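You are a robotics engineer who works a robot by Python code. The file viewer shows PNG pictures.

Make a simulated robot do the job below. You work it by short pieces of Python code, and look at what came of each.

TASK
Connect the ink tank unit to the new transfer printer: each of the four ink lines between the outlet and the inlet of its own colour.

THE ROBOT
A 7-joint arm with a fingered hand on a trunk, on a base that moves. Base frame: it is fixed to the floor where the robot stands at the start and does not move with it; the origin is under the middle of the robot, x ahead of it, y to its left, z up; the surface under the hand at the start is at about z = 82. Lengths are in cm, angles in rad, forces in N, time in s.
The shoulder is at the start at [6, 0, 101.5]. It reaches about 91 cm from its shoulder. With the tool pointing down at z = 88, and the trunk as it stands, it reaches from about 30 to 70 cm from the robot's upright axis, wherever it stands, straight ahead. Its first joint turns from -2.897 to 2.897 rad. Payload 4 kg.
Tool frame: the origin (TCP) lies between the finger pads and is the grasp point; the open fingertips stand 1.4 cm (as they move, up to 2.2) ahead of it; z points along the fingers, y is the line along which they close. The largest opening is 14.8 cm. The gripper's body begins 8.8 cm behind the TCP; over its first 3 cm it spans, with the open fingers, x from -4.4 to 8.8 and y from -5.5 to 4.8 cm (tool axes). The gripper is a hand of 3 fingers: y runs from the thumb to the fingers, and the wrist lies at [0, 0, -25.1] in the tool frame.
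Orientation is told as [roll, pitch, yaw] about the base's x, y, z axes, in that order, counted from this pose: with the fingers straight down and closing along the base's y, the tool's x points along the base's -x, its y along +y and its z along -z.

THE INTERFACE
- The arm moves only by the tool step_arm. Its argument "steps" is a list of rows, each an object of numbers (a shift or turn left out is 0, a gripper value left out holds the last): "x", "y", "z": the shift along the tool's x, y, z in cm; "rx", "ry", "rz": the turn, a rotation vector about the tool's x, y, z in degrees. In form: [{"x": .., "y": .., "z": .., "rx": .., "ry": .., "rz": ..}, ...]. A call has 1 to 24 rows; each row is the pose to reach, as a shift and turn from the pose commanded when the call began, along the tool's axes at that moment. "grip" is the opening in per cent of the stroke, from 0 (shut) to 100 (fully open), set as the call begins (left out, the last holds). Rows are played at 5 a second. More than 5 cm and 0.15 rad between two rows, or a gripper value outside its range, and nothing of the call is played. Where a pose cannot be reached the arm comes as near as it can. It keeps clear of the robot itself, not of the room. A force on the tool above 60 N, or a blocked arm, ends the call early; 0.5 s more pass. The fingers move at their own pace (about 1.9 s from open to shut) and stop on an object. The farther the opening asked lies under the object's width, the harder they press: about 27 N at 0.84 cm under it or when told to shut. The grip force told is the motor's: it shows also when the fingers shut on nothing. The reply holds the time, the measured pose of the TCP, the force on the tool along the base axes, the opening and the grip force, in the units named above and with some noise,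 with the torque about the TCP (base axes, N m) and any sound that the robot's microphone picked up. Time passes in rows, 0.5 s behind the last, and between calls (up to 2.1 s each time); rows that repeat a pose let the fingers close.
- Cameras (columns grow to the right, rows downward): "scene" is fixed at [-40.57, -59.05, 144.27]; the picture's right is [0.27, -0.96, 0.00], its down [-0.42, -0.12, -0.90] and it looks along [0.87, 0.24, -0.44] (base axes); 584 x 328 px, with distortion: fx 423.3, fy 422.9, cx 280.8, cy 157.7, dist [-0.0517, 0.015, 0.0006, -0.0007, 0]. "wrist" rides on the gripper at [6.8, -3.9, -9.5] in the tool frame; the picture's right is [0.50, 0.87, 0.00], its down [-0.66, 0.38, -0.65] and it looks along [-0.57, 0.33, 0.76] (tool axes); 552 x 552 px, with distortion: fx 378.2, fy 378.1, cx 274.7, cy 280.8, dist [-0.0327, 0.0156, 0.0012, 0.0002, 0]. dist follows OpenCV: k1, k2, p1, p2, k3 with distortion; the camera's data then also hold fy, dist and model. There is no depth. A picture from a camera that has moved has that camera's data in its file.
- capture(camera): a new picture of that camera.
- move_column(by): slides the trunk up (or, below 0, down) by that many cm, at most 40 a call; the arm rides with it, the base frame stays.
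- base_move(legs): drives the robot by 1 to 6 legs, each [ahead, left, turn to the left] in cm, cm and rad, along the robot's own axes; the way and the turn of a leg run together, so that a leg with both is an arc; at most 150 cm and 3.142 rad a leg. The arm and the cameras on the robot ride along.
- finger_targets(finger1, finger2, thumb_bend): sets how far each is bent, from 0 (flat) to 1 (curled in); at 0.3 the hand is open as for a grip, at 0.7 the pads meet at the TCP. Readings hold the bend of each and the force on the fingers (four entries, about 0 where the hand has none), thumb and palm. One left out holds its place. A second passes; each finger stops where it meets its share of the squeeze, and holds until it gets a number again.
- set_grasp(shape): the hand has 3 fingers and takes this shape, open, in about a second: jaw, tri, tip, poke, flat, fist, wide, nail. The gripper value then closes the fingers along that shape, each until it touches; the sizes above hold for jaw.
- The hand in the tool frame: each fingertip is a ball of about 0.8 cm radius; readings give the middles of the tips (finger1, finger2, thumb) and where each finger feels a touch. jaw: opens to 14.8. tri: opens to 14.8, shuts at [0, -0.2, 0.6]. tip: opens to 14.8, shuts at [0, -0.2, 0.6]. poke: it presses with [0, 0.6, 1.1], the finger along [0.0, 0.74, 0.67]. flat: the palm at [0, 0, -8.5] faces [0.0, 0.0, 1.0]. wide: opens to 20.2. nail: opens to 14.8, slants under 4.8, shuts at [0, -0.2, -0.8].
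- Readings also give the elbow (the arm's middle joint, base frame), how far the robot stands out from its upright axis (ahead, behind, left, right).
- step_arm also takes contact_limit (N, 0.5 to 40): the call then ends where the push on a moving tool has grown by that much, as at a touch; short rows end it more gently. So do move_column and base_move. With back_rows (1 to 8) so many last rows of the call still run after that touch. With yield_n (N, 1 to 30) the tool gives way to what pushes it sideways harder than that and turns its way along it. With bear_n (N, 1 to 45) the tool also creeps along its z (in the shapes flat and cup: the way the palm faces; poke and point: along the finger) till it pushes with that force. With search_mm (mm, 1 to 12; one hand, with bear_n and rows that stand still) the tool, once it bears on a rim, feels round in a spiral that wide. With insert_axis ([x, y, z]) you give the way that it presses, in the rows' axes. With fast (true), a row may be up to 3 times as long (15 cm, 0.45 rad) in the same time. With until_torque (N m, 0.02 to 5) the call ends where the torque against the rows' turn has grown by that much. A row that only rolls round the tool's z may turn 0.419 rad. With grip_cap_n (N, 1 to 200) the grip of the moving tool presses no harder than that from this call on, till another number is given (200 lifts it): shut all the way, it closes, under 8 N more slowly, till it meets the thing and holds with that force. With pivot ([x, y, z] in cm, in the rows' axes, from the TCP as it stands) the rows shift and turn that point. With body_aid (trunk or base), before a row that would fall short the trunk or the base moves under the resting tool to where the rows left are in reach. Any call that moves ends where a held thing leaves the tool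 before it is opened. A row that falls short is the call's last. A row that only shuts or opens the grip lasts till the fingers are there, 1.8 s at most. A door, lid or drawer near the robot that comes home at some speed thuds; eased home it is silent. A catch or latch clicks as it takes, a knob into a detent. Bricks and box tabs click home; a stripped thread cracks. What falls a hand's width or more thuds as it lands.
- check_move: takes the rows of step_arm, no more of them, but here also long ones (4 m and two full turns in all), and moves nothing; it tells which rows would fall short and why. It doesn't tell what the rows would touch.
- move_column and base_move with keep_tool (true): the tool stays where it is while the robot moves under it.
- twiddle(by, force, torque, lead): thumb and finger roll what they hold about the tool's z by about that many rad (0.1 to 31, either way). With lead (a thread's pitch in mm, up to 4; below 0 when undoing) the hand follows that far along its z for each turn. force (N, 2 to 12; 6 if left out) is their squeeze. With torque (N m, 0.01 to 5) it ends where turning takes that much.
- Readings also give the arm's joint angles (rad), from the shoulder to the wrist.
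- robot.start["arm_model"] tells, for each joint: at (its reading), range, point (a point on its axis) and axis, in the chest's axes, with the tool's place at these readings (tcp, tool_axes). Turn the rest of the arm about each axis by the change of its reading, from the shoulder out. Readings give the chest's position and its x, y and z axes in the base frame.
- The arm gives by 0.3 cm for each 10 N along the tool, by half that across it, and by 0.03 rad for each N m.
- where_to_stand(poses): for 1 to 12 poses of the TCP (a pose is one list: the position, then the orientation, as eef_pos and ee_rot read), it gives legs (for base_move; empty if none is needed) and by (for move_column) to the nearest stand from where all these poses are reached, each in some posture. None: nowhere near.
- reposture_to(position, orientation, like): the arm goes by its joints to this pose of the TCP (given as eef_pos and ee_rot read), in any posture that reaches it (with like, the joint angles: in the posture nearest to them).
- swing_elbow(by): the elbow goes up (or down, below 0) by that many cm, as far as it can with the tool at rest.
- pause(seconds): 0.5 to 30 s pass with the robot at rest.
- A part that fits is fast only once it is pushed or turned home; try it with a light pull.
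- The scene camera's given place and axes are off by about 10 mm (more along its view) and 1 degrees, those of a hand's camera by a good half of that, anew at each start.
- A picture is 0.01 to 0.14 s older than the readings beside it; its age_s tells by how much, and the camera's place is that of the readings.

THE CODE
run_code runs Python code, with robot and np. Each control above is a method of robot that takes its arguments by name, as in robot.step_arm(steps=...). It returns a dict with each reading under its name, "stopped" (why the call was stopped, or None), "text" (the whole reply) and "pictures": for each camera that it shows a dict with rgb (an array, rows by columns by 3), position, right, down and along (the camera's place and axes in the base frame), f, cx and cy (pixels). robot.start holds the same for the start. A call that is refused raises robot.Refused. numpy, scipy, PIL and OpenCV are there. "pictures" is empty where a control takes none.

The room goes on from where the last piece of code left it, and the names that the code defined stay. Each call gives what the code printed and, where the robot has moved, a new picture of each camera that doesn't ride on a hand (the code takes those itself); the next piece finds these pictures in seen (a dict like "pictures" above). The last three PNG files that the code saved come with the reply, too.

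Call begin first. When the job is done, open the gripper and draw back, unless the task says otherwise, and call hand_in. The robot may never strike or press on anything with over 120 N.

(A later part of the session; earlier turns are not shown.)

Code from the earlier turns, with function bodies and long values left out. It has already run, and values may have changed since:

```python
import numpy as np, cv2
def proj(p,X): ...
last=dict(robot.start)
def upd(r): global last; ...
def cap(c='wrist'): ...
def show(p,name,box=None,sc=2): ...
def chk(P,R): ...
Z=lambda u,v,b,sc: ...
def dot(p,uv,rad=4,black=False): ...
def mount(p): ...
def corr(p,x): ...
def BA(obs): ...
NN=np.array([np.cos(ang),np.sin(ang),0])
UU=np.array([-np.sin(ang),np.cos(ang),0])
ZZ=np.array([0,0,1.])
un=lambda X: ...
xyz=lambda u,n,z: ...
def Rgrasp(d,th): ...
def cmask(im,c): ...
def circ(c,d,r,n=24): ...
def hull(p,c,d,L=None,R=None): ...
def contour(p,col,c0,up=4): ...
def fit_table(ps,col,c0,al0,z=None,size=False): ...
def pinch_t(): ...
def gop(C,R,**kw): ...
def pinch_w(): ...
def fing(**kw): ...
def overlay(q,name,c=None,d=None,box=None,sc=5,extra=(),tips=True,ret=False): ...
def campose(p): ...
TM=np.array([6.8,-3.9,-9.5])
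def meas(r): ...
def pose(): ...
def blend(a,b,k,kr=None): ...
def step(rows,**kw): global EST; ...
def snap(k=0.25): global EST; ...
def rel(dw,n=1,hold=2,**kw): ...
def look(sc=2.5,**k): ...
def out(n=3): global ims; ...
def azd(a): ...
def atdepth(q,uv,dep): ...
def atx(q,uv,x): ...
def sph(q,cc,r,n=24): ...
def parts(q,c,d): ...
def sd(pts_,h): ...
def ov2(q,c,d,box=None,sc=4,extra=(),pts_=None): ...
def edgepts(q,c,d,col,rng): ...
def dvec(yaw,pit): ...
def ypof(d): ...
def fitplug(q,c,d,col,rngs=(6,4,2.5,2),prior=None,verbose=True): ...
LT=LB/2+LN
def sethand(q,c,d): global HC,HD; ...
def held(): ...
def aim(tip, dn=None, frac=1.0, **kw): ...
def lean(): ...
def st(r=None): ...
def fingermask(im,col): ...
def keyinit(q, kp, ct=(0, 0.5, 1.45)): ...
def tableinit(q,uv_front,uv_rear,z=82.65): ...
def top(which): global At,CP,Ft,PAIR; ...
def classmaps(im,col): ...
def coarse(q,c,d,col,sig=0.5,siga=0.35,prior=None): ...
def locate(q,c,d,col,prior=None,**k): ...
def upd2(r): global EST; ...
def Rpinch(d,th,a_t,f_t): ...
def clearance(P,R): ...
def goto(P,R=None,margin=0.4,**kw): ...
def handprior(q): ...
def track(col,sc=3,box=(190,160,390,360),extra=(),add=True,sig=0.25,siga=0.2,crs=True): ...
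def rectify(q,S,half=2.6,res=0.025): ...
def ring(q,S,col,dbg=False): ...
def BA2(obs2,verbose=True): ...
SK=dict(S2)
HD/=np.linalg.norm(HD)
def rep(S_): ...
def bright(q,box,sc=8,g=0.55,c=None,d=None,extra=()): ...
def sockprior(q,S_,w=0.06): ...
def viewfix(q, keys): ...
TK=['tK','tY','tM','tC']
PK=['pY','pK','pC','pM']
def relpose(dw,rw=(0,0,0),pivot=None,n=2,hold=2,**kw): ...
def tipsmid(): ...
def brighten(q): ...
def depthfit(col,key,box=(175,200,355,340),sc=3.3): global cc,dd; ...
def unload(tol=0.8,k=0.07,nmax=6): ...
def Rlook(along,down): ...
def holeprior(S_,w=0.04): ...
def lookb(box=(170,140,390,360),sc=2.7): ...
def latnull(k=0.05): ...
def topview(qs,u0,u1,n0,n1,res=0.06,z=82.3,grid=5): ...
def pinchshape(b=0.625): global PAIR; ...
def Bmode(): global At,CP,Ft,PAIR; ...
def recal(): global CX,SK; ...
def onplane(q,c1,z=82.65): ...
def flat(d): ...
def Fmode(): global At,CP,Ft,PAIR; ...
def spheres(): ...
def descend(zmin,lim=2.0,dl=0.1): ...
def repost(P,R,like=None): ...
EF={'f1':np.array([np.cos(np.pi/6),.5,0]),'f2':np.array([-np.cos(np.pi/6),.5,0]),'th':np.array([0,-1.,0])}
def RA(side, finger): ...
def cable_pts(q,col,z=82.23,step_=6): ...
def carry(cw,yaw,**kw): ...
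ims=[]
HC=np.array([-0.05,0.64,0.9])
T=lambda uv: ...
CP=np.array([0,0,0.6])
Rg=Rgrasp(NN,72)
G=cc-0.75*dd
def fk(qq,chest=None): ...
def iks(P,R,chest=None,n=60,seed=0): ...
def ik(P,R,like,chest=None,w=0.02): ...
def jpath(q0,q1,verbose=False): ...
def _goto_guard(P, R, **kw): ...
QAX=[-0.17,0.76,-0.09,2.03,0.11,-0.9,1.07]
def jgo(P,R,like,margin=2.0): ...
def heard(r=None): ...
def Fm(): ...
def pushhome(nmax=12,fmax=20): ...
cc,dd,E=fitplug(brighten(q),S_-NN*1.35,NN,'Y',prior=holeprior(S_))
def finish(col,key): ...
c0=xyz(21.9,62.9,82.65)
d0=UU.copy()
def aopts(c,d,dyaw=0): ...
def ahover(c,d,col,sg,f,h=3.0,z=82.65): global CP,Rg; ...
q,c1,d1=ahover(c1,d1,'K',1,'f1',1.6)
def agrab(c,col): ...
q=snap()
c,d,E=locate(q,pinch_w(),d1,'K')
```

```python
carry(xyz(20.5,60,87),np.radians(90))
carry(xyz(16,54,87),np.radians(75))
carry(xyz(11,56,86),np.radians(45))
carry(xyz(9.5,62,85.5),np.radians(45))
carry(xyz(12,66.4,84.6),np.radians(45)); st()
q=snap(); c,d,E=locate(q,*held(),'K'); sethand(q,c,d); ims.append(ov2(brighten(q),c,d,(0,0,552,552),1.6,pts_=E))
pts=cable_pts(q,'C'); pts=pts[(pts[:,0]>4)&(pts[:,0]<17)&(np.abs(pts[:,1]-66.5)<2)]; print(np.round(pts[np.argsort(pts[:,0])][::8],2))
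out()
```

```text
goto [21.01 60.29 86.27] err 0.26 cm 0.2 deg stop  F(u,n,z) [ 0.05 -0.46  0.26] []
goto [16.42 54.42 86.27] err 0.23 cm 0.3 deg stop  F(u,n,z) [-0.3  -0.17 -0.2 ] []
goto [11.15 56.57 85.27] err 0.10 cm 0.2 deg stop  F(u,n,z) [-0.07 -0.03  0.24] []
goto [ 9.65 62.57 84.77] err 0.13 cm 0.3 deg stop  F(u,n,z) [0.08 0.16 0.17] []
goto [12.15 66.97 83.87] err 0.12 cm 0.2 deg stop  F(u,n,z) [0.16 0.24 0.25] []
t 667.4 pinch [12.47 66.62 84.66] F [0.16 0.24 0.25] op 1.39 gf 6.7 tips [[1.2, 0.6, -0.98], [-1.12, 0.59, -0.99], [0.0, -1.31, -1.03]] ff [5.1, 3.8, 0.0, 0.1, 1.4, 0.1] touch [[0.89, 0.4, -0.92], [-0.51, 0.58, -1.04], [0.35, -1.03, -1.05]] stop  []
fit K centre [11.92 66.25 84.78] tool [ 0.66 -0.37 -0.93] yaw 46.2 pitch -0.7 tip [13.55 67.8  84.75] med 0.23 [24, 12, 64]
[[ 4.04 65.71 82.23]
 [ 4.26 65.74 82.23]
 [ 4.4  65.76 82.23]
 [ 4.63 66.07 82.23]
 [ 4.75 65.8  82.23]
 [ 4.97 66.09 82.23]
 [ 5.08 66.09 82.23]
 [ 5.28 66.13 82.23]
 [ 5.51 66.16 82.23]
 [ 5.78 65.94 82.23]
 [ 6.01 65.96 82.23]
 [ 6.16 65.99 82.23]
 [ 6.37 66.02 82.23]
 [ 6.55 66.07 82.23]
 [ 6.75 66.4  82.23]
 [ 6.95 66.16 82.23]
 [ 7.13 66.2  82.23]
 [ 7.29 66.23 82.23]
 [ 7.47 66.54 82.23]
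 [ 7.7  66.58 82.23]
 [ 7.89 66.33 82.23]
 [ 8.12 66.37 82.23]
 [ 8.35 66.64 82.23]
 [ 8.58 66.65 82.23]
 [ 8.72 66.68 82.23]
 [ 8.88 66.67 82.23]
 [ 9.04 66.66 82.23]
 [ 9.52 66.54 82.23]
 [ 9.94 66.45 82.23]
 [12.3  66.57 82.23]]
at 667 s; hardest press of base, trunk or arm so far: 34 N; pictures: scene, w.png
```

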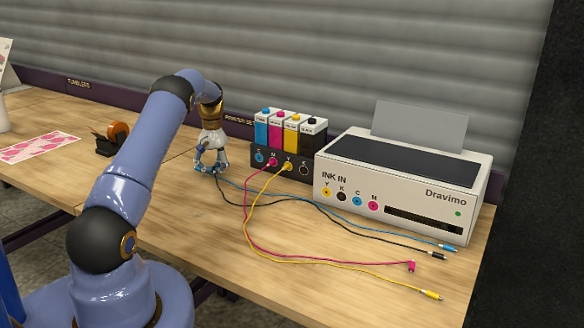

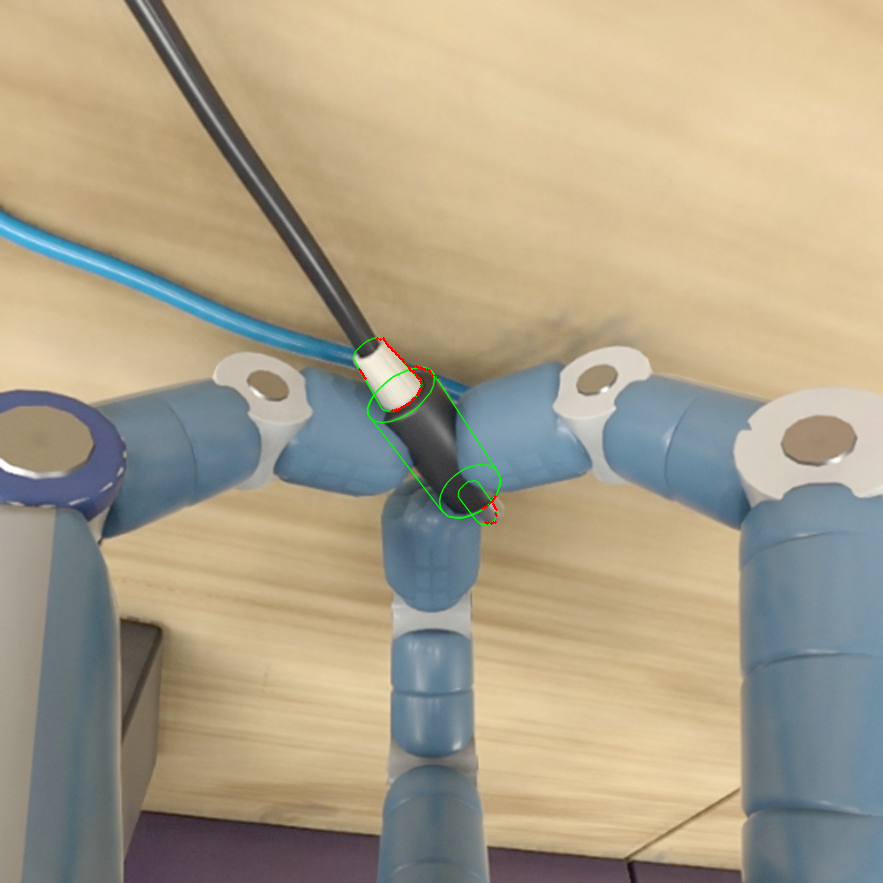

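```python
def alay(col):
    t=descend(82.7,1.5,0.12); print('touch',t,un(pinch_w()),un(held()[0]))
    rel(ZZ*0.1); step([{}]*6,grip=24); 
    rel(ZZ*1.8,n=2)
    c,d=held(); c=c.copy(); c[2]=82.98
    q=snap(); c2,d2,E=locate(q,c,flat(d),col); uv=proj(q,c2)[0].astype(int)
    b=np.clip(uv-110,0,552-220); ims.append(ov2(brighten(q),c2,d2,(b[0],b[1],b[0]+220,b[1]+220),3.3,pts_=E))
    print('on plane',un(onplane(q,c2,82.98))); return q,c2,d2
rel(NN*0.22)
q,c1,d1=alay('K'); out()
```

```text
touch True [12.41 66.9  82.97] [11.85 66.55 83.1 ]
fit K centre [12.05 66.91 82.63] tool [ 0.36 -0.12  1.48] yaw 41.6 pitch 6.0 tip [13.54 68.58 82.87] med 0.27 [137, 20, 73]
on plane [11.98 66.68 82.98]
at 675 s; hardest press of base, trunk or arm so far: 34 N; pictures: scene, w.png
```

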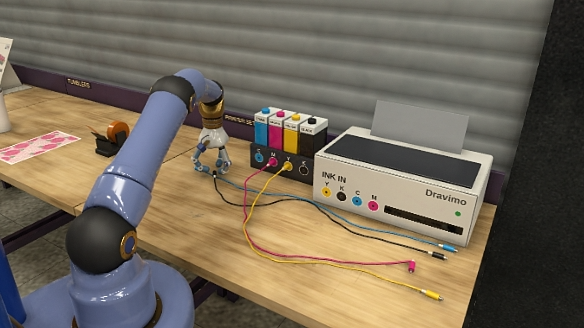

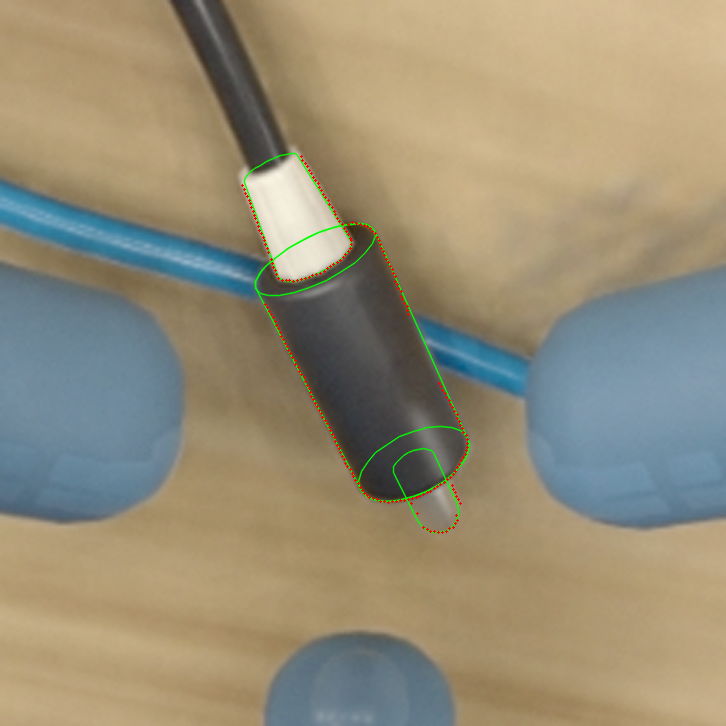

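```python
def bprep():
    goto(pose()[0]+ZZ*5)
    upd(robot.set_grasp(shape='tip')); pinchshape(0.625)
def bhover(c,d,col,th=29,back=0.55,zc=82.98,zp=83.07):
    global Rg
    Rg=Rgrasp(d,th)
    gop(np.array([c[0],c[1],zc])-back*flat(d)+ZZ*3.5,Rg)
    q=snap(); c2,d2,E=locate(q,np.array([c[0],c[1],zc]),d,col); c2=onplane(q,c2,zc); print('on plane',un(c2))
    G=c2-back*flat(d2); G[2]=zp; Rg=Rgrasp(d2,th)
    gop(G+ZZ*1.1,Rg)
    q=snap(); c3,d3,E=locate(q,c2,d2,col); ims.append(ov2(brighten(q),c3,d3,(170,160,390,380),3,pts_=E))
    c4=onplane(q,c3,zc); print('on plane',un(c4)); G=c4-back*flat(d3); G[2]=zp
    gop(G,Rg,contact_limit=2); st()
    q=snap(); c3,d3,E=locate(q,c3,d3,col); ims.append(ov2(brighten(q),c3,d3,(170,160,390,380),3,pts_=E))
    print(last['joint angles'],un(np.array(last['elbow'])))
    return q,c3,d3
bprep()
q,c3,d3=bhover(onplane(q,c1,82.98),d1,'K',th=30); out()
```

```text
goto [12.1  67.28 89.11] err 0.18 cm 0.1 deg stop  F(u,n,z) [-0.15 -0.03  0.53] []
{'finger1': 0.625, 'finger2': 0.625, 'thumb_bend': 1.0} -> [0.62, 0.62, 1.0] [[2.02, 1.1, 0.52], [-2.04, 1.12, 0.63], [0.0, 2.83, -3.71]] [0.0, 0.1, 0.0, 0.0, 0.0, 0.0] gf 0.2 F [0.3, 0.1, 0.5] None
goto [11.01 65.59 86.65] err 0.07 cm 0.2 deg stop  F(u,n,z) [ 0.15 -0.31 -0.7 ] []
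fit K centre [12.05 67.02 82.63] tool [-0.15 -0.51  4.4 ] yaw 42.1 pitch 5.4 tip [13.56 68.68 82.84] med 0.23 [120, 18, 44]
on plane [12.01 66.61 82.98]
goto [11.03 65.53 84.34] err 0.11 cm 0.3 deg stop  F(u,n,z) [-0.29  0.03 -0.11] []
fit K centre [12.08 66.99 82.84] tool [-0.2   0.82  2.25] yaw 41.4 pitch 4.1 tip [13.56 68.68 83.  ] med 0.22 [93, 0, 56]
on plane [12.05 66.77 82.98]
goto [11.08 65.68 83.24] err 0.12 cm 0.2 deg stop  F(u,n,z) [ 0.25  0.15 -0.15] []
t 688.0 pinch [11.71 66.35 83.06] F [ 0.25  0.15 -0.15] op 3.63 gf 0.0 tips [[2.02, 1.1, 0.52], [-2.04, 1.12, 0.63], [0.0, 2.75, -3.79]] ff [0.1, 0.1, 0.0, 0.1, 0.0, 0.0] touch None stop  []
fit K centre [12.05 66.91 82.9 ] tool [-0.13  1.2   1.07] yaw 41.4 pitch 3.7 tip [13.53 68.59 83.05] med 0.24 [109, 14, 65]
[-0.08, 0.661, 0.304, 1.756, 0.148, 0.269, -0.586] [ -8.84  34.05 125.88]
at 688 s; hardest press of base, trunk or arm so far: 34 N; pictures: scene, w.png
```

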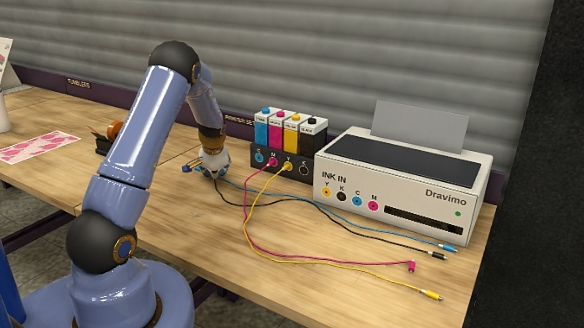

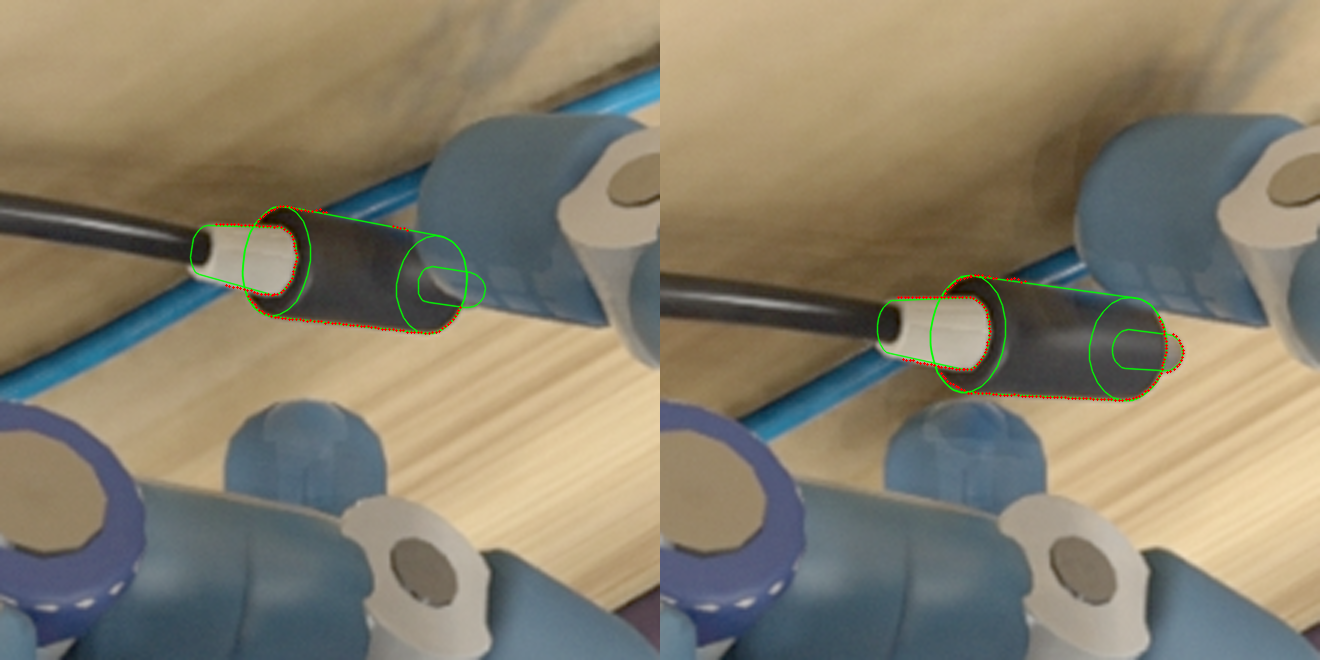

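```python
def bgrab(q,c3,d3,col):
    fing(finger1=0.73,finger2=0.73); upd(robot.pause(seconds=0.5)); st()
    rel(ZZ*0.5,n=2); rel(ZZ*1.0,n=2); st()
    global HC,HD
    sethand(q,c3,d3); HC=np.array([0,0.6,0.85])
    q,c,d=track(col,sig=0.3); print(HC,HD)
bgrab(q,c3,d3,'K'); out()
```

```text
{'finger1': 0.73, 'finger2': 0.73} -> [0.68, 0.68, 1.0] [[1.09, 0.36, 0.54], [-1.21, 0.36, 0.6], [0.01, 2.79, -3.9]] [10.4, 9.7, 0.1, 0.0, 0.0, 0.1] gf 10.4 F [0.0, 0.1, 4.1] None
t 689.7 pinch [11.7  66.32 83.06] F [ 0.96 -0.09  4.37] op 3.86 gf 10.2 tips [[1.09, 0.36, 0.54], [-1.21, 0.36, 0.6], [0.01, 2.82, -4.0]] ff [10.6, 9.8, 0.1, 0.0, 0.0, 0.0] touch [[0.69, 0.23, 0.77], [-0.68, 0.25, 0.72], None] stop  []
t 691.6 pinch [11.71 66.32 84.57] F [-0.21 -0.33 -0.03] op 3.92 gf 7.2 tips [[1.21, 0.25, 0.64], [-1.17, 0.42, 0.69], [0.01, 2.82, -4.0]] ff [7.4, 7.4, 0.0, 0.1, 0.0, 0.1] touch [[0.6, 0.32, 0.51], [-0.66, 0.37, 0.56], None] stop  []
fit K centre [11.8  66.7  84.11] tool [-0.23  0.77  1.18] yaw 45.0 pitch 2.6 tip [13.39 68.29 84.21] med 0.18 [50, 2, 55]
[-0.23  0.77  1.18] [0.05 0.89 0.46]
at 692 s; hardest press of base, trunk or arm so far: 34 N; pictures: scene, w.png
```

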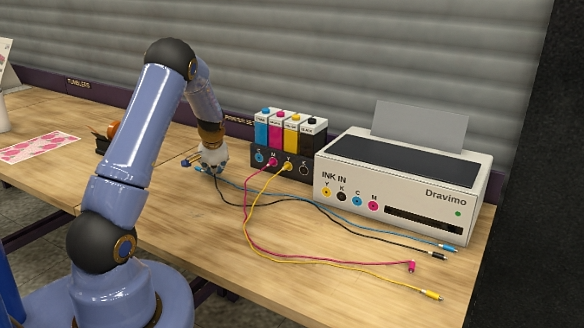

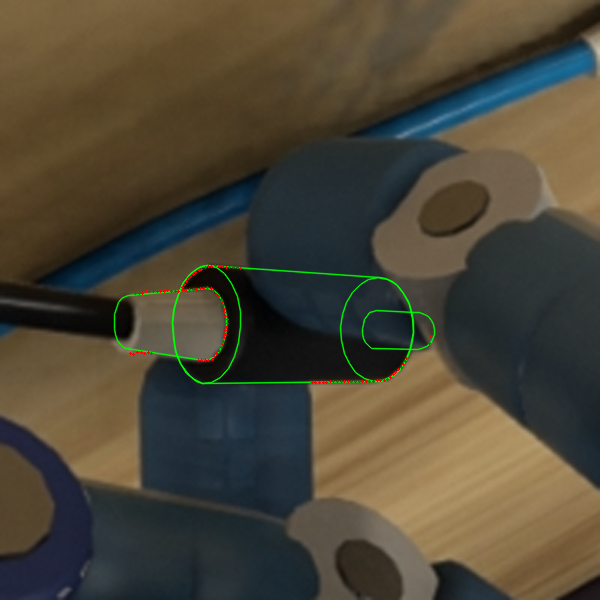

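```python
def handprior(q):
    m=q['P']+q['R']@np.array([-0.01,0.33,0.6]); a=q['R'][:,0]
    def pr(c,d):
        e=c-m; e=e-d*(e@d); return np.array([e@a/0.01]*6)
    return pr
q,c,d=track('K',crs=False); print(HC,HD)
carry(xyz(10,64,90),np.radians(35))
carry(xyz(2,63,92),np.radians(10))
carry(xyz(-8,64,92),np.radians(-15)); 
carry(xyz(-13.45,68,90),np.radians(-5)); st()
q,c,d=track('K',crs=False); print(HC,HD)
S_=SK['tK']
aim(S_-NN*4.0+ZZ*0.5); st()
q,c,d=track('K',crs=False,extra=[S_]); rep(S_); print(HC,HD,viewfix(q,TK)[1],clearance(*pose()))
show(brighten(q),'full.png',sc=1.5)
out()
```

```text
fit K centre [11.77 66.28 84.33] tool [-0.    0.58  0.83] yaw 43.5 pitch 0.4 tip [13.31 67.91 84.35] med 0.23 [42, 4, 61]
[-0.    0.58  0.83] [0.02 0.87 0.49]
goto [ 9.49 63.23 90.43] err 0.23 cm 0.3 deg stop  F(u,n,z) [ 0.12 -0.02  0.11] []
goto [ 1.86 62.09 92.43] err 0.19 cm 0.2 deg stop  F(u,n,z) [-0.25 -0.19 -0.15] []
goto [-7.74 63.12 92.43] err 0.20 cm 0.1 deg stop  F(u,n,z) [-0.34  0.08  0.49] []
goto [-13.35  67.09  90.43] err 0.13 cm 0.2 deg stop  F(u,n,z) [0.2  0.95 0.1 ] []
t 697.5 pinch [-13.48  67.96  90.21] F [0.2  0.95 0.1 ] op 3.92 gf 6.7 tips [[1.21, 0.25, 0.64], [-1.17, 0.42, 0.69], [0.01, 2.82, -4.0]] ff [7.3, 7.2, 0.0, 0.0, 0.1, 0.0] touch [[0.54, 0.24, 0.53], [-0.62, 0.36, 0.61], None] stop  []
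fit K centre [-13.48  67.94  89.94] tool [0.   0.58 0.85] yaw -4.5 pitch -0.4 tip [-13.66  70.19  89.92] med 0.23 [43, 4, 66]
[0.   0.58 0.85] [0.03 0.86 0.5 ]
goto [-13.42  70.95  87.43] err 0.16 cm 0.5 deg stop  F(u,n,z) [ 0.07  0.01 -0.46] []
t 698.6 pinch [-13.45  71.83  87.24] F [ 0.07  0.01 -0.46] op 3.92 gf 7.3 tips [[1.21, 0.25, 0.64], [-1.17, 0.42, 0.69], [0.01, 2.82, -4.0]] ff [7.4, 7.3, 0.0, 0.0, 0.0, 0.1] touch [[0.58, 0.2, 0.6], [-0.56, 0.44, 0.66], None] stop  []
fit K centre [-13.46  71.77  86.95] tool [-0.01  0.55  0.8 ] yaw -2.3 pitch -0.5 tip [-13.55  74.02  86.93] med 0.22 [43, 6, 64]
   tip-socket (u,n,z) [-0.1  -4.11  0.45] yaw/pitch [-2.25 -0.52] lean 30.1
[-0.01  0.55  0.8 ] [-0.    0.86  0.51] [ 0.   -0.    0.08] (np.float64(2.263819201557772), 'f2mid-printer')
at 699 s; hardest press of base, trunk or arm so far: 34 N; pictures: scene, full.png, w.png
```

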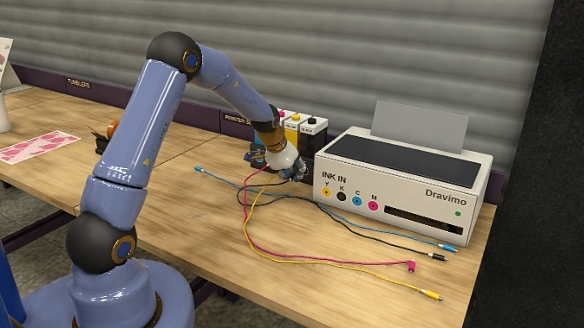

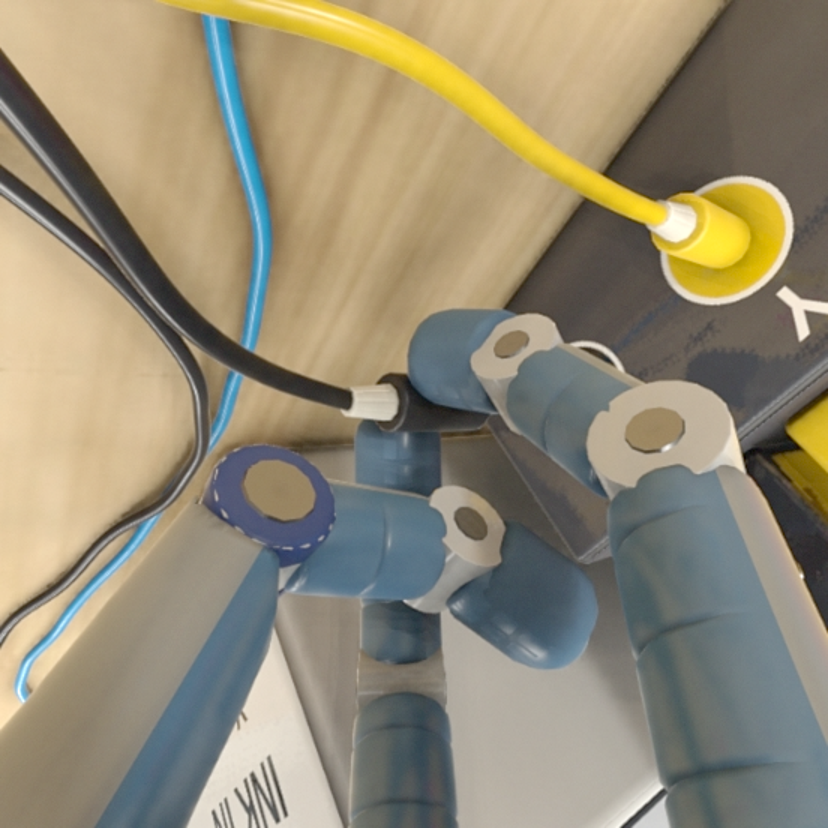

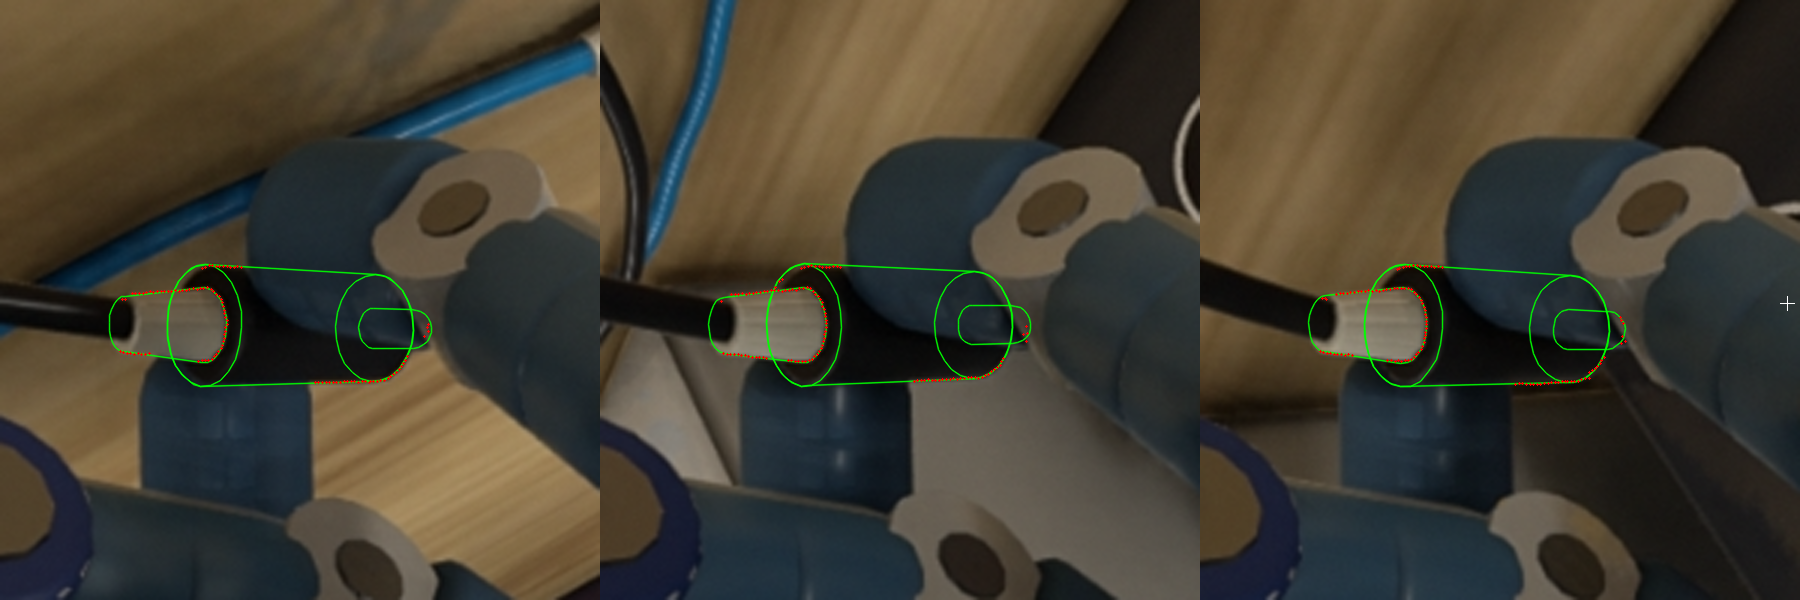

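```python
def prealign(col,key,gap=0.6):
    S_=SK[key]; keys=TK if key[0]=='t' else PK
    aim(S_-NN*gap,margin=0.1)
    es=[]
    for i in range(2):
        q,e=viewfix(snap(),keys)
        if e is not None: es.append(e)
    e=np.mean(es,0) if es else np.zeros(3); print('fix',es)
    c,d=held(); err=S_+xyz(e[0],0,e[2])-(c+d*LT); err-=NN*(err@NN); print('lateral',un(err))
    if np.linalg.norm(err)>0.03: rel(err,n=1,hold=2)
    q,e=viewfix(snap(),keys); c,d=held(); c=c-xyz(*e) if e is not None else c
    print('tip-socket',un(c+d*LT-S_),np.degrees(ypof(d)),'lean',lean(),clearance(*pose()))
    ims.append(zoomhole(q,c,d,S_)); return q
def zoomhole(q,c,d,S_,w=45,sc=6.6):
    uv=proj(q,S_)[0].astype(int); box=(uv[0]-w-15,uv[1]-w,uv[0]+w-15,uv[1]+w)
    im=ov2(brighten(q),None,None,box,sc); T=lambda uv:np.round(((np.array(uv)-box[:2]+.5)*sc-.5)).astype(np.int32)
    for r_ in (0.3,1.385): cv2.polylines(im,[T(proj(q,circ(S_,NN,r_,48)))],True,(255,0,0),1,cv2.LINE_AA)
    for h in parts(q,c,d): cv2.polylines(im,[T(h[0])],True,(0,255,0),1,cv2.LINE_AA)
    return im
HC=np.array([-0.01,0.565,0.82]); HD=np.array([0.0,0.864,0.503])
q=prealign('K','tK'); out()
```

```text
goto [-13.44  74.37  86.91] err 0.19 cm 0.3 deg stop  F(u,n,z) [-0.17  0.13 -0.39] []
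fix [array([0.02, 0.  , 0.09]), array([0.02, 0.  , 0.08])]
lateral [ 0.03 -0.    0.21]
tip-socket [-0.   -0.56  0.11] [ 0.22 -0.17] lean 30.037321619546603 (np.float64(1.8441355862011761), 'f2dj-tank')
at 700 s; hardest press of base, trunk or arm so far: 34 N; pictures: scene, w.png
```

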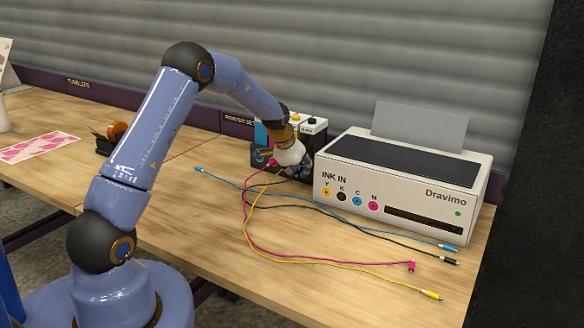

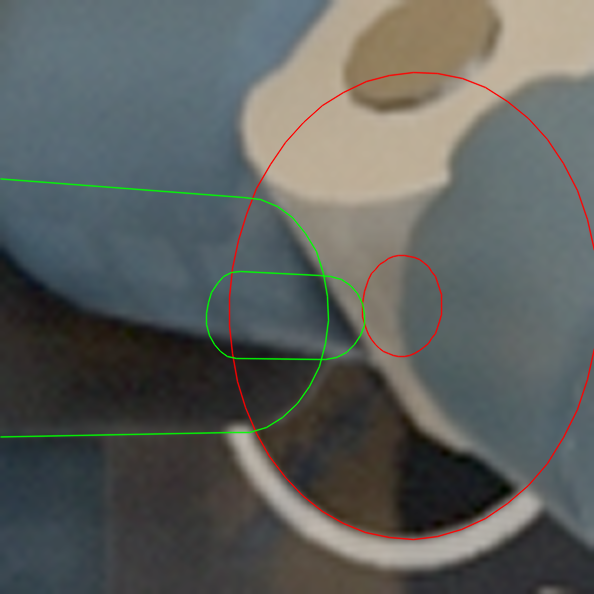

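```python
def offs(key,n=2):
    S_=SK[key]; keys=TK if key[0]=='t' else PK; o=[]
    for i in range(n):
        q,e=viewfix(snap(),keys); tip=q['P']+q['R']@(HC+HD*LT); print('   e',e,'tip-socket',un(tip-S_))
        if e is not None: o.append(tip-S_)
    return q,(np.mean(o,0) if o else None)
q,o=offs('tK')
for k in TK: print(k, (lambda o: None if o is None else (un(o[0]-SK[k]),np.round(o[1:],3)))(ring(q,SK[k],k[1])))
```

```text
e [ 0.02 -0.   -0.01] tip-socket [-0.01 -0.56  0.11]
   e [0.02 0.   0.  ] tip-socket [-0.01 -0.56  0.11]
tK (array([ 0.14, -0.  , -0.16]), array([1.59, 0.35, 0.02]))
tY (array([-0.,  0.,  0.]), array([1.39, 0.85, 0.01]))
tM None
tC None
at 700 s; hardest press of base, trunk or arm so far: 34 N; pictures: none, as the robot has not moved
```

```python
def trim(key,tol=0.05,nmax=4):
    for i in range(nmax):
        q,o=offs(key,1)
        if o is None: print('no ring'); return q,None
        l=o-NN*(o@NN)
        if np.linalg.norm(l)<tol: break
        rel(-l*0.8,n=1,hold=2)
    return q,o
def nosein(col,key,o,lim=5.8,maxd=1.25):
    global cc,dd
    P,R=pose(); dt=R.T@NN; tot=-(o@NN)+maxd; n=int(tot/0.1)
    rows=[dict(zip('xyz',[float(v) for v in dt*tot*k/n])) for k in range(1,n+1)]
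    r=step(rows,contact_limit=lim); print('push',r['stopped'],un(np.array(r['ft_force'])),'moved %.2f'%((pose()[0]-P)@NN),heard())
    F=un(np.array(r['ft_force']))[1]
    rel(NN*max(-0.5,F*0.07),n=1,hold=2)
    cc,dd=held(); cc=cc-NN*((cc+dd*LT-SK[key])@NN-0.3)
    return depthfit(col,key)
q,o=trim('tK')
nosein('K','tK',o); st(); out()
```

```text
e [0.02 0.   0.01] tip-socket [-0.   -0.56  0.11]
   e [-0.07 -0.   -0.04] tip-socket [ 0.09 -0.6   0.08]
   e [-0.01 -0.   -0.05] tip-socket [-0.05 -0.61  0.03]
   e [ 0.    0.   -0.06] tip-socket [-0.05 -0.61  0.04]
push stopped in row 15: the force on the tool changed by as much as was asked; the commanded pose now lies on the row's line, as far along as the tool got [-0.26 -2.32  0.  ] moved 1.26 []
  depth 0.32 yaw -1.2 pitch -1.6 fix [ 0.07 -0.   -0.13] F [-0.25 -0.92  0.1 ] ff [8.4, 8.3] tips [[1.18, -0.05, 0.64], [-1.08, 0.09, 0.62]] touch [[0.59, 0.02, 0.43], [-0.63, 0.21, 0.64], None] None []
t 707.9 pinch [-13.32  76.41  86.78] F [-0.25 -0.92  0.1 ] op 3.97 gf 8.6 tips [[1.18, -0.05, 0.64], [-1.08, 0.09, 0.62], [0.01, 2.82, -4.0]] ff [8.4, 8.3, 0.0, 0.0, 0.0, 0.1] touch [[0.59, 0.02, 0.43], [-0.63, 0.21, 0.64], None] stop  []
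at 708 s; hardest press of base, trunk or arm so far: 34 N; pictures: scene, w.png
```

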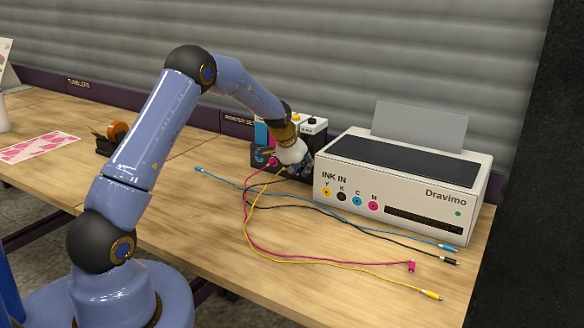

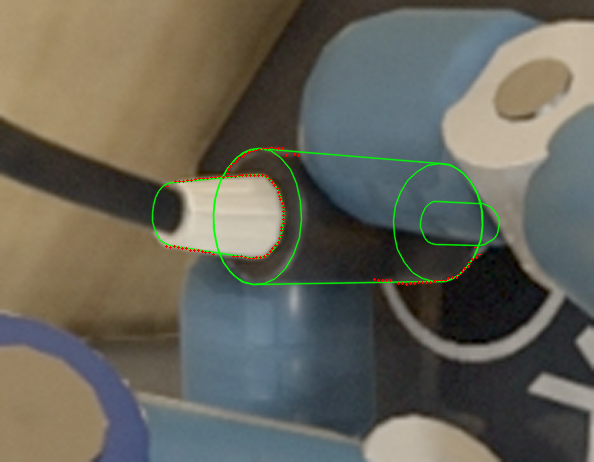

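```python
r=rel(NN*0.65,n=4,hold=0); print(un(np.array(r['ft_force'])),heard())
rel(-NN*0.45,n=1,hold=2); depthfit('K','tK')
for i in range(4):
    rel(-NN*0.12,n=1,hold=3); print(Fm())
    if Fm()[1]>1.2: break
depthfit('K','tK'); print(clearance(*pose())); out()
```

```text
[ 0.1  -7.53  0.1 ] []
  depth 0.33 yaw -1.4 pitch -0.1 fix [ 0.03 -0.   -0.03] F [-0.68 -1.72 -0.37] ff [8.3, 8.7] tips [[1.04, -0.05, 0.56], [-1.15, 0.12, 0.62]] touch [[0.65, -0.06, 0.47], [-0.63, 0.14, 0.56], None] None []
[-0.03 -0.99 -0.18]
[ 0.42 -0.24 -0.2 ]
[-0.11  0.82  0.02]
[-0.43  2.01  0.13]
  depth 0.22 yaw -0.8 pitch 1.4 fix [-0.04  0.   -0.07] F [-0.43  2.01  0.13] ff [7.9, 8.2] tips [[1.16, 0.23, 0.6], [-1.24, 0.24, 0.57]] touch [[0.64, 0.2, 0.57], [-0.61, 0.3, 0.58], None] None []
(np.float64(1.0997346911711077), 'f2dj-tank')
at 714 s; hardest press of base, trunk or arm so far: 34 N; pictures: scene, w.png
```

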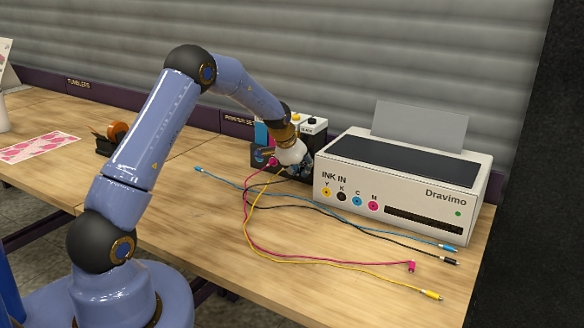

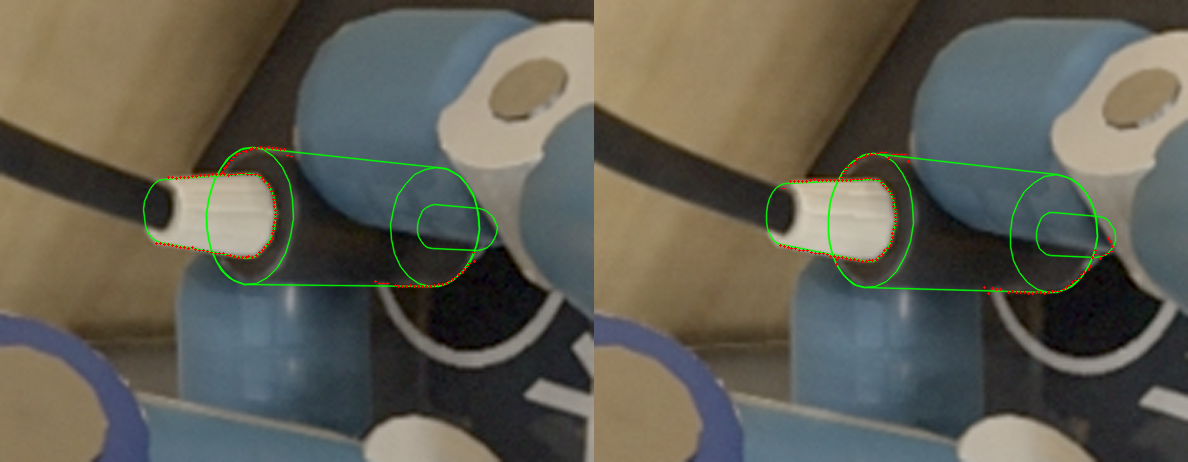

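```python
r=rel(NN*1.15,n=5,hold=0); print(un(np.array(r['ft_force'])),heard())
rel(-NN*0.7,n=1,hold=2); depthfit('K','tK')
fing(finger1=0.655,finger2=0.655)
depthfit('K','tK'); print(clearance(*pose())); out()
```

```text
[ 0.57 -2.35 -0.3 ] []
  depth 0.53 yaw -0.3 pitch -0.7 fix [-0.01  0.   -0.11] F [ 0.15  3.55 -1.48] ff [5.9, 5.6] tips [[0.78, 0.31, 0.5], [-0.78, 0.42, 0.59]] touch [[0.55, 0.3, 0.49], [-0.65, 0.44, 0.52], None] None []
{'finger1': 0.655, 'finger2': 0.655} -> [0.64, 0.65, 1.0] [[1.62, 0.87, 0.57], [-1.54, 0.75, 0.61], [0.05, 2.8, -4.04]] [0.0, 0.1, 0.1, 0.0, 0.1, 0.0] gf 0.0 F [-0.1, 0.4, -0.6] None
  depth 0.42 yaw -1.2 pitch -2.2 fix [ 0.01 -0.   -0.07] F [-0.08  0.78 -0.71] ff [0.0, 0.1] tips [[1.62, 0.87, 0.57], [-1.54, 0.75, 0.61]] touch None None []
(np.float64(0.3384947098528528), 'f1dj-tank')
at 717 s; hardest press of base, trunk or arm so far: 34 N; pictures: scene, w.png
```

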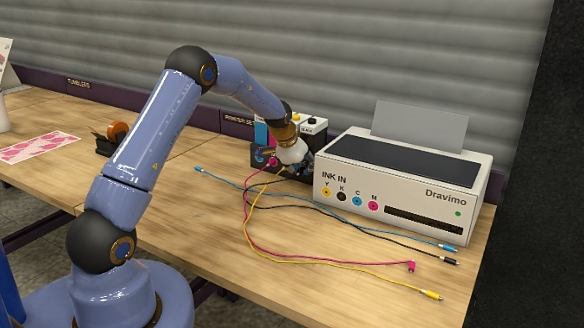

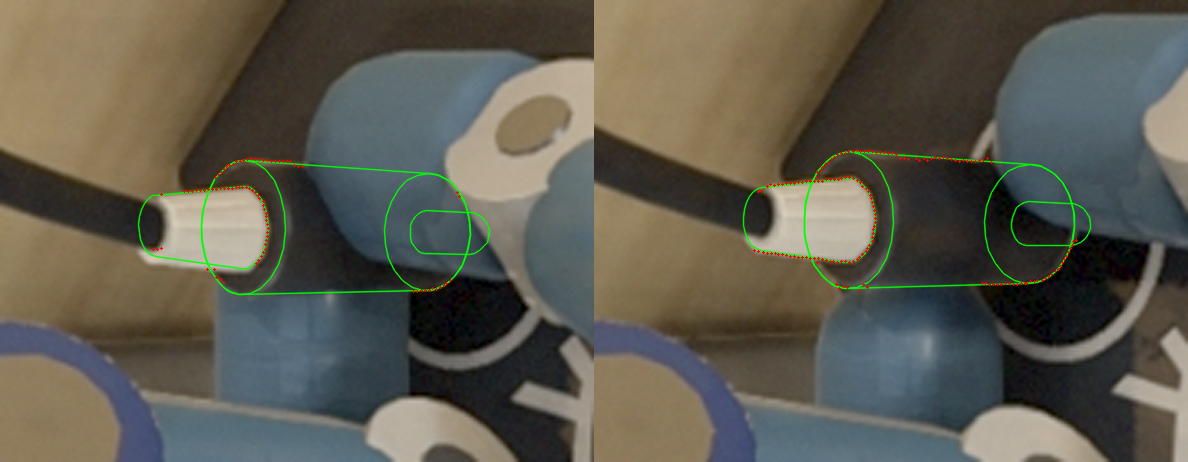

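```python
def toaxial(col,key,dep=0.35,th=72,like=None):
    global CP,Rg,G,cc,dd
    S_=SK[key]; keys=TK if key[0]=='t' else PK
    rel(-NN*0.8,n=2,hold=1); fing(finger1=0.625,finger2=0.625)
    goto(pose()[0]-NN*1.0+ZZ*2.5); goto(pose()[0]-NN*4+ZZ*4)
    q,e=viewfix(snap(),keys); cc,dd,E=fitplug(brighten(q),S_-NN*(LT-dep),NN,col,prior=holeprior(S_)); print('depth',(cc+dd*LT-S_)@NN,e)
    ims.append(ov2(brighten(q),cc,dd,(200,100,500,400),2.5,pts_=E))
    goto(pose()[0]-NN*4+ZZ*4)
    step([{}]*8,grip=22,grip_cap_n=200)
    top('f1'); CP=np.array([0,0,0.6]); Rg=Rgrasp(NN,th)
    G=cc-0.68*dd
    jgo(G-8*NN+10*ZZ-Rg@CP,Rg,like or QAX)
    gop(G-4*NN+7*ZZ,Rg)
    gop(G-0.5*NN+2.5*ZZ,Rg)
    gop(G,Rg,contact_limit=2); st(); print(un(np.array(last['elbow'])),clearance(*pose()))
    q,e=lookb((100,100,400,400),2.5)
toaxial('K','tK',0.42); out()
```

```text
{'finger1': 0.625, 'finger2': 0.625} -> [0.62, 0.62, 1.0] [[1.99, 1.18, 0.53], [-2.04, 1.1, 0.62], [-0.02, 2.72, -3.8]] [0.1, 0.1, 0.0, 0.1, 0.1, 0.0] gf 0.0 F [0.1, -0.2, -0.7] None
goto [-13.4   73.87  89.52] err 0.18 cm 0.0 deg stop  F(u,n,z) [-0.27 -0.43  0.05] []
goto [-13.36  69.88  93.51] err 0.16 cm 0.0 deg stop  F(u,n,z) [ 0.61 -0.81  0.45] []
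fit K centre [-13.47  76.45  86.52] tool [-0.28  2.13  9.39] yaw 0.6 pitch -1.3 tip [-13.45  78.7   86.47] med 0.26 [90, 7, 31]
depth 0.577549095041199 [-0.04  0.   -0.08]
goto [-13.29  65.9   97.51] err 0.16 cm 0.1 deg stop  F(u,n,z) [-0.06 -0.53  0.25] []
Traceback (most recent call last):
  File "code135", line 17, in <module>
    toaxial('K','tK',0.42); out()
    ~~~~~~~^^^^^^^^^^^^^^^
  File "code135", line 12, in toaxial
    jgo(G-8*NN+10*ZZ-Rg@CP,Rg,like or QAX)
    ~~~^^^^^^^^^^^^^^^^^^^^^^^^^^^^^^^^^^^
  File "code117", line 5, in jgo
    if e>1e-3 or w[0][0]<margin or w[1]<106 or w[2]<min(88.5,P[2]-0.5,pose()[0][2]-0.5): raise RuntimeError('jgo %s %s %s'%(q1,e,w))
                                                                                         ^^^^^^^^^^^^^^^^^^^^^^^^^^^^^^^^^^^^^^^^^^^
RuntimeError: jgo [-0.07  0.35 -0.13  2.33 -0.08 -0.8   1.13] 7.465009011279196e-09 ((np.float64(1.741842328014394), 'f2dj-printer'), np.float64(131.7510257649459), np.float64(95.17388172687629))
at 724 s; hardest press of base, trunk or arm so far: 34 N; pictures: scene
```

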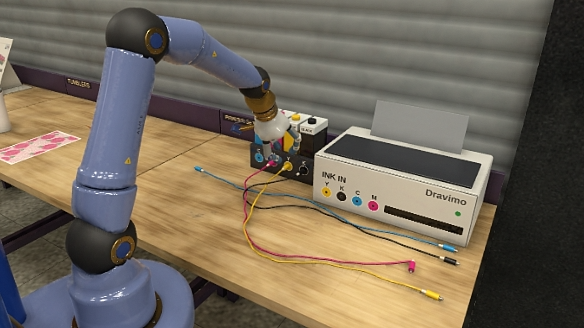

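```python
G=S_-NN*(LT-0.48)-0.68*NN
goto(pose()[0]+UU*5)
jgo(G-8*NN+10*ZZ+5*UU-Rg@CP,Rg,QAX)
gop(G-4*NN+7*ZZ,Rg)
gop(G-0.5*NN+2.5*ZZ,Rg)
gop(G,Rg,contact_limit=2); st(); print(un(np.array(last['elbow'])),clearance(*pose()))
q,e=lookb((100,100,400,400),2.5); print(e)
cc,dd,E=fitplug(brighten(q),G+0.68*NN,NN,'K',prior=holeprior(S_)); print('depth',(cc+dd*LT-S_)@NN)
out()
```

```text
goto [-8.29 65.88 97.45] err 0.10 cm 0.0 deg stop  F(u,n,z) [0.08 0.11 0.8 ] []
repost None [-0.141, 0.346, -0.04, 2.332, 0.133, -0.794, 1.002] elbow [-10.04  25.93 131.48]
goto [-13.45  71.1   93.67] err 0.20 cm 0.4 deg stop  F(u,n,z) [-0.09  0.32 -0.3 ] []
goto [-13.45  74.6   89.17] err 0.23 cm 0.4 deg stop  F(u,n,z) [0.45 0.65 0.01] []
goto [-13.45  75.1   86.67] err 0.18 cm 0.3 deg stop  F(u,n,z) [ 0.32 -0.24  0.47] []
t 731.2 pinch [-13.44  75.7   86.47] F [ 0.32 -0.24  0.47] op 3.15 gf 0.0 tips [[2.08, 1.23, 0.6], [-2.09, 1.16, 0.59], [0.03, -2.36, 0.52]] ff [0.1, 0.0, 0.0, 0.0, 0.0, 0.0] touch None stop  []
[-11.58  36.97 123.18] (np.float64(0.7502213517166126), 'f1-tank')
[-0.03  0.   -0.09]
fit K centre [-13.29  76.21  86.66] tool [0.26 0.04 1.02] yaw -1.9 pitch -1.4 tip [-13.36  78.46  86.6 ] med 0.30 [148, 10, 60]
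depth 0.3362165817259344
at 731 s; hardest press of base, trunk or arm so far: 34 N; pictures: scene, w.png
```

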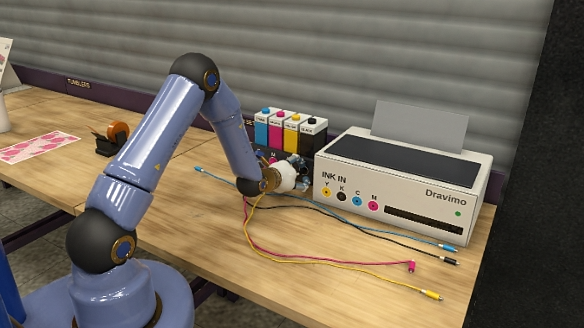

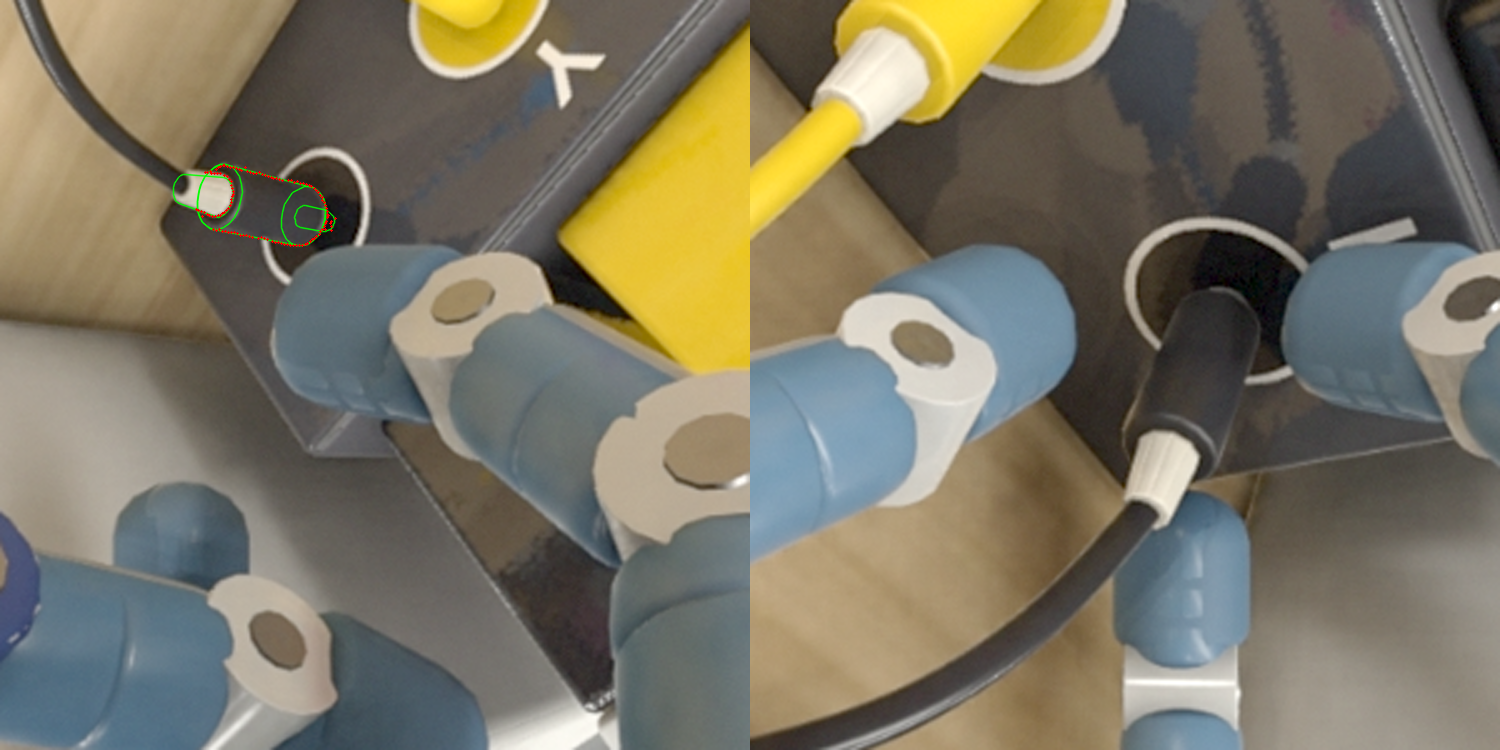

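```python
rel(UU*0.07+ZZ*0.05-NN*0.08)
step([{}]*8,grip=0,grip_cap_n=18); st()
ok=pushhome(); print(ok)
if ok:
    finish('K','tK')
    goto(pose()[0]-2*NN+0.5*ZZ); goto(pose()[0]-4*NN+8*ZZ+2*UU)
else: lookb()
out()
```

```text
t 734.2 pinch [-13.31  75.71  86.52] F [0.49 0.32 0.7 ] op 0.7 gf 12.8 tips [[0.97, 0.58, 0.68], [-0.93, 0.64, 0.59], [0.0, -1.15, 0.61]] ff [13.2, 10.7, 0.0, 0.1, 12.0, 0.1] touch [[0.68, 0.39, 0.85], [-0.53, 0.41, 0.49], [0.14, -0.71, 0.48]] stop  []
0 n 75.88 F [ 1.07 -1.99  1.54] ff [19.4, 15.5, 0.0, 0.0, 18.0, 0.0] [] 
1 n 76.02 F [ 0.67 -4.78  0.22] ff [18.3, 16.1, 0.0, 0.0, 18.5, 0.0] [] 
2 n 76.14 F [-0.08 -7.63  0.81] ff [18.8, 16.9, 0.0, 0.0, 18.5, 0.0] [] 
3 n 75.91 F [  0.57 -11.16   1.28] ff [19.3, 17.5, 0.0, 0.1, 19.9, 0.1] [] 
4 n 76.08 F [  0.25 -14.34   0.56] ff [19.4, 18.0, 0.0, 0.0, 20.4, 0.0] [] 
5 n 76.26 F [ -1.5  -12.84  -0.62] ff [19.2, 18.7, 0.0, 0.0, 20.0, 0.0] [] 
6 n 76.42 F [ -0.12 -14.06   0.97] ff [20.1, 18.2, 0.1, 0.0, 20.1, 0.0] [] 
7 n 76.63 F [ -1.42 -12.18  -1.05] ff [19.1, 18.8, 0.0, 0.0, 19.9, 0.0] [] 
8 n 76.80 F [ -0.1  -14.36   0.71] ff [20.0, 18.3, 0.0, 0.0, 20.2, 0.1] [] 
9 n 76.97 F [ -1.21 -13.91  -0.11] ff [19.9, 18.7, 0.0, 0.0, 19.8, 0.0] [] 
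10 n 77.13 F [ -0.34 -13.6   -0.07] ff [20.0, 18.4, 0.1, 0.1, 20.0, 0.0] [] 
11 n 77.32 F [ -1.5  -13.7   -0.01] ff [20.4, 18.7, 0.0, 0.0, 19.7, 0.0] [] 
False
at 748 s; hardest press of base, trunk or arm so far: 34 N; pictures: scene, w.png
```

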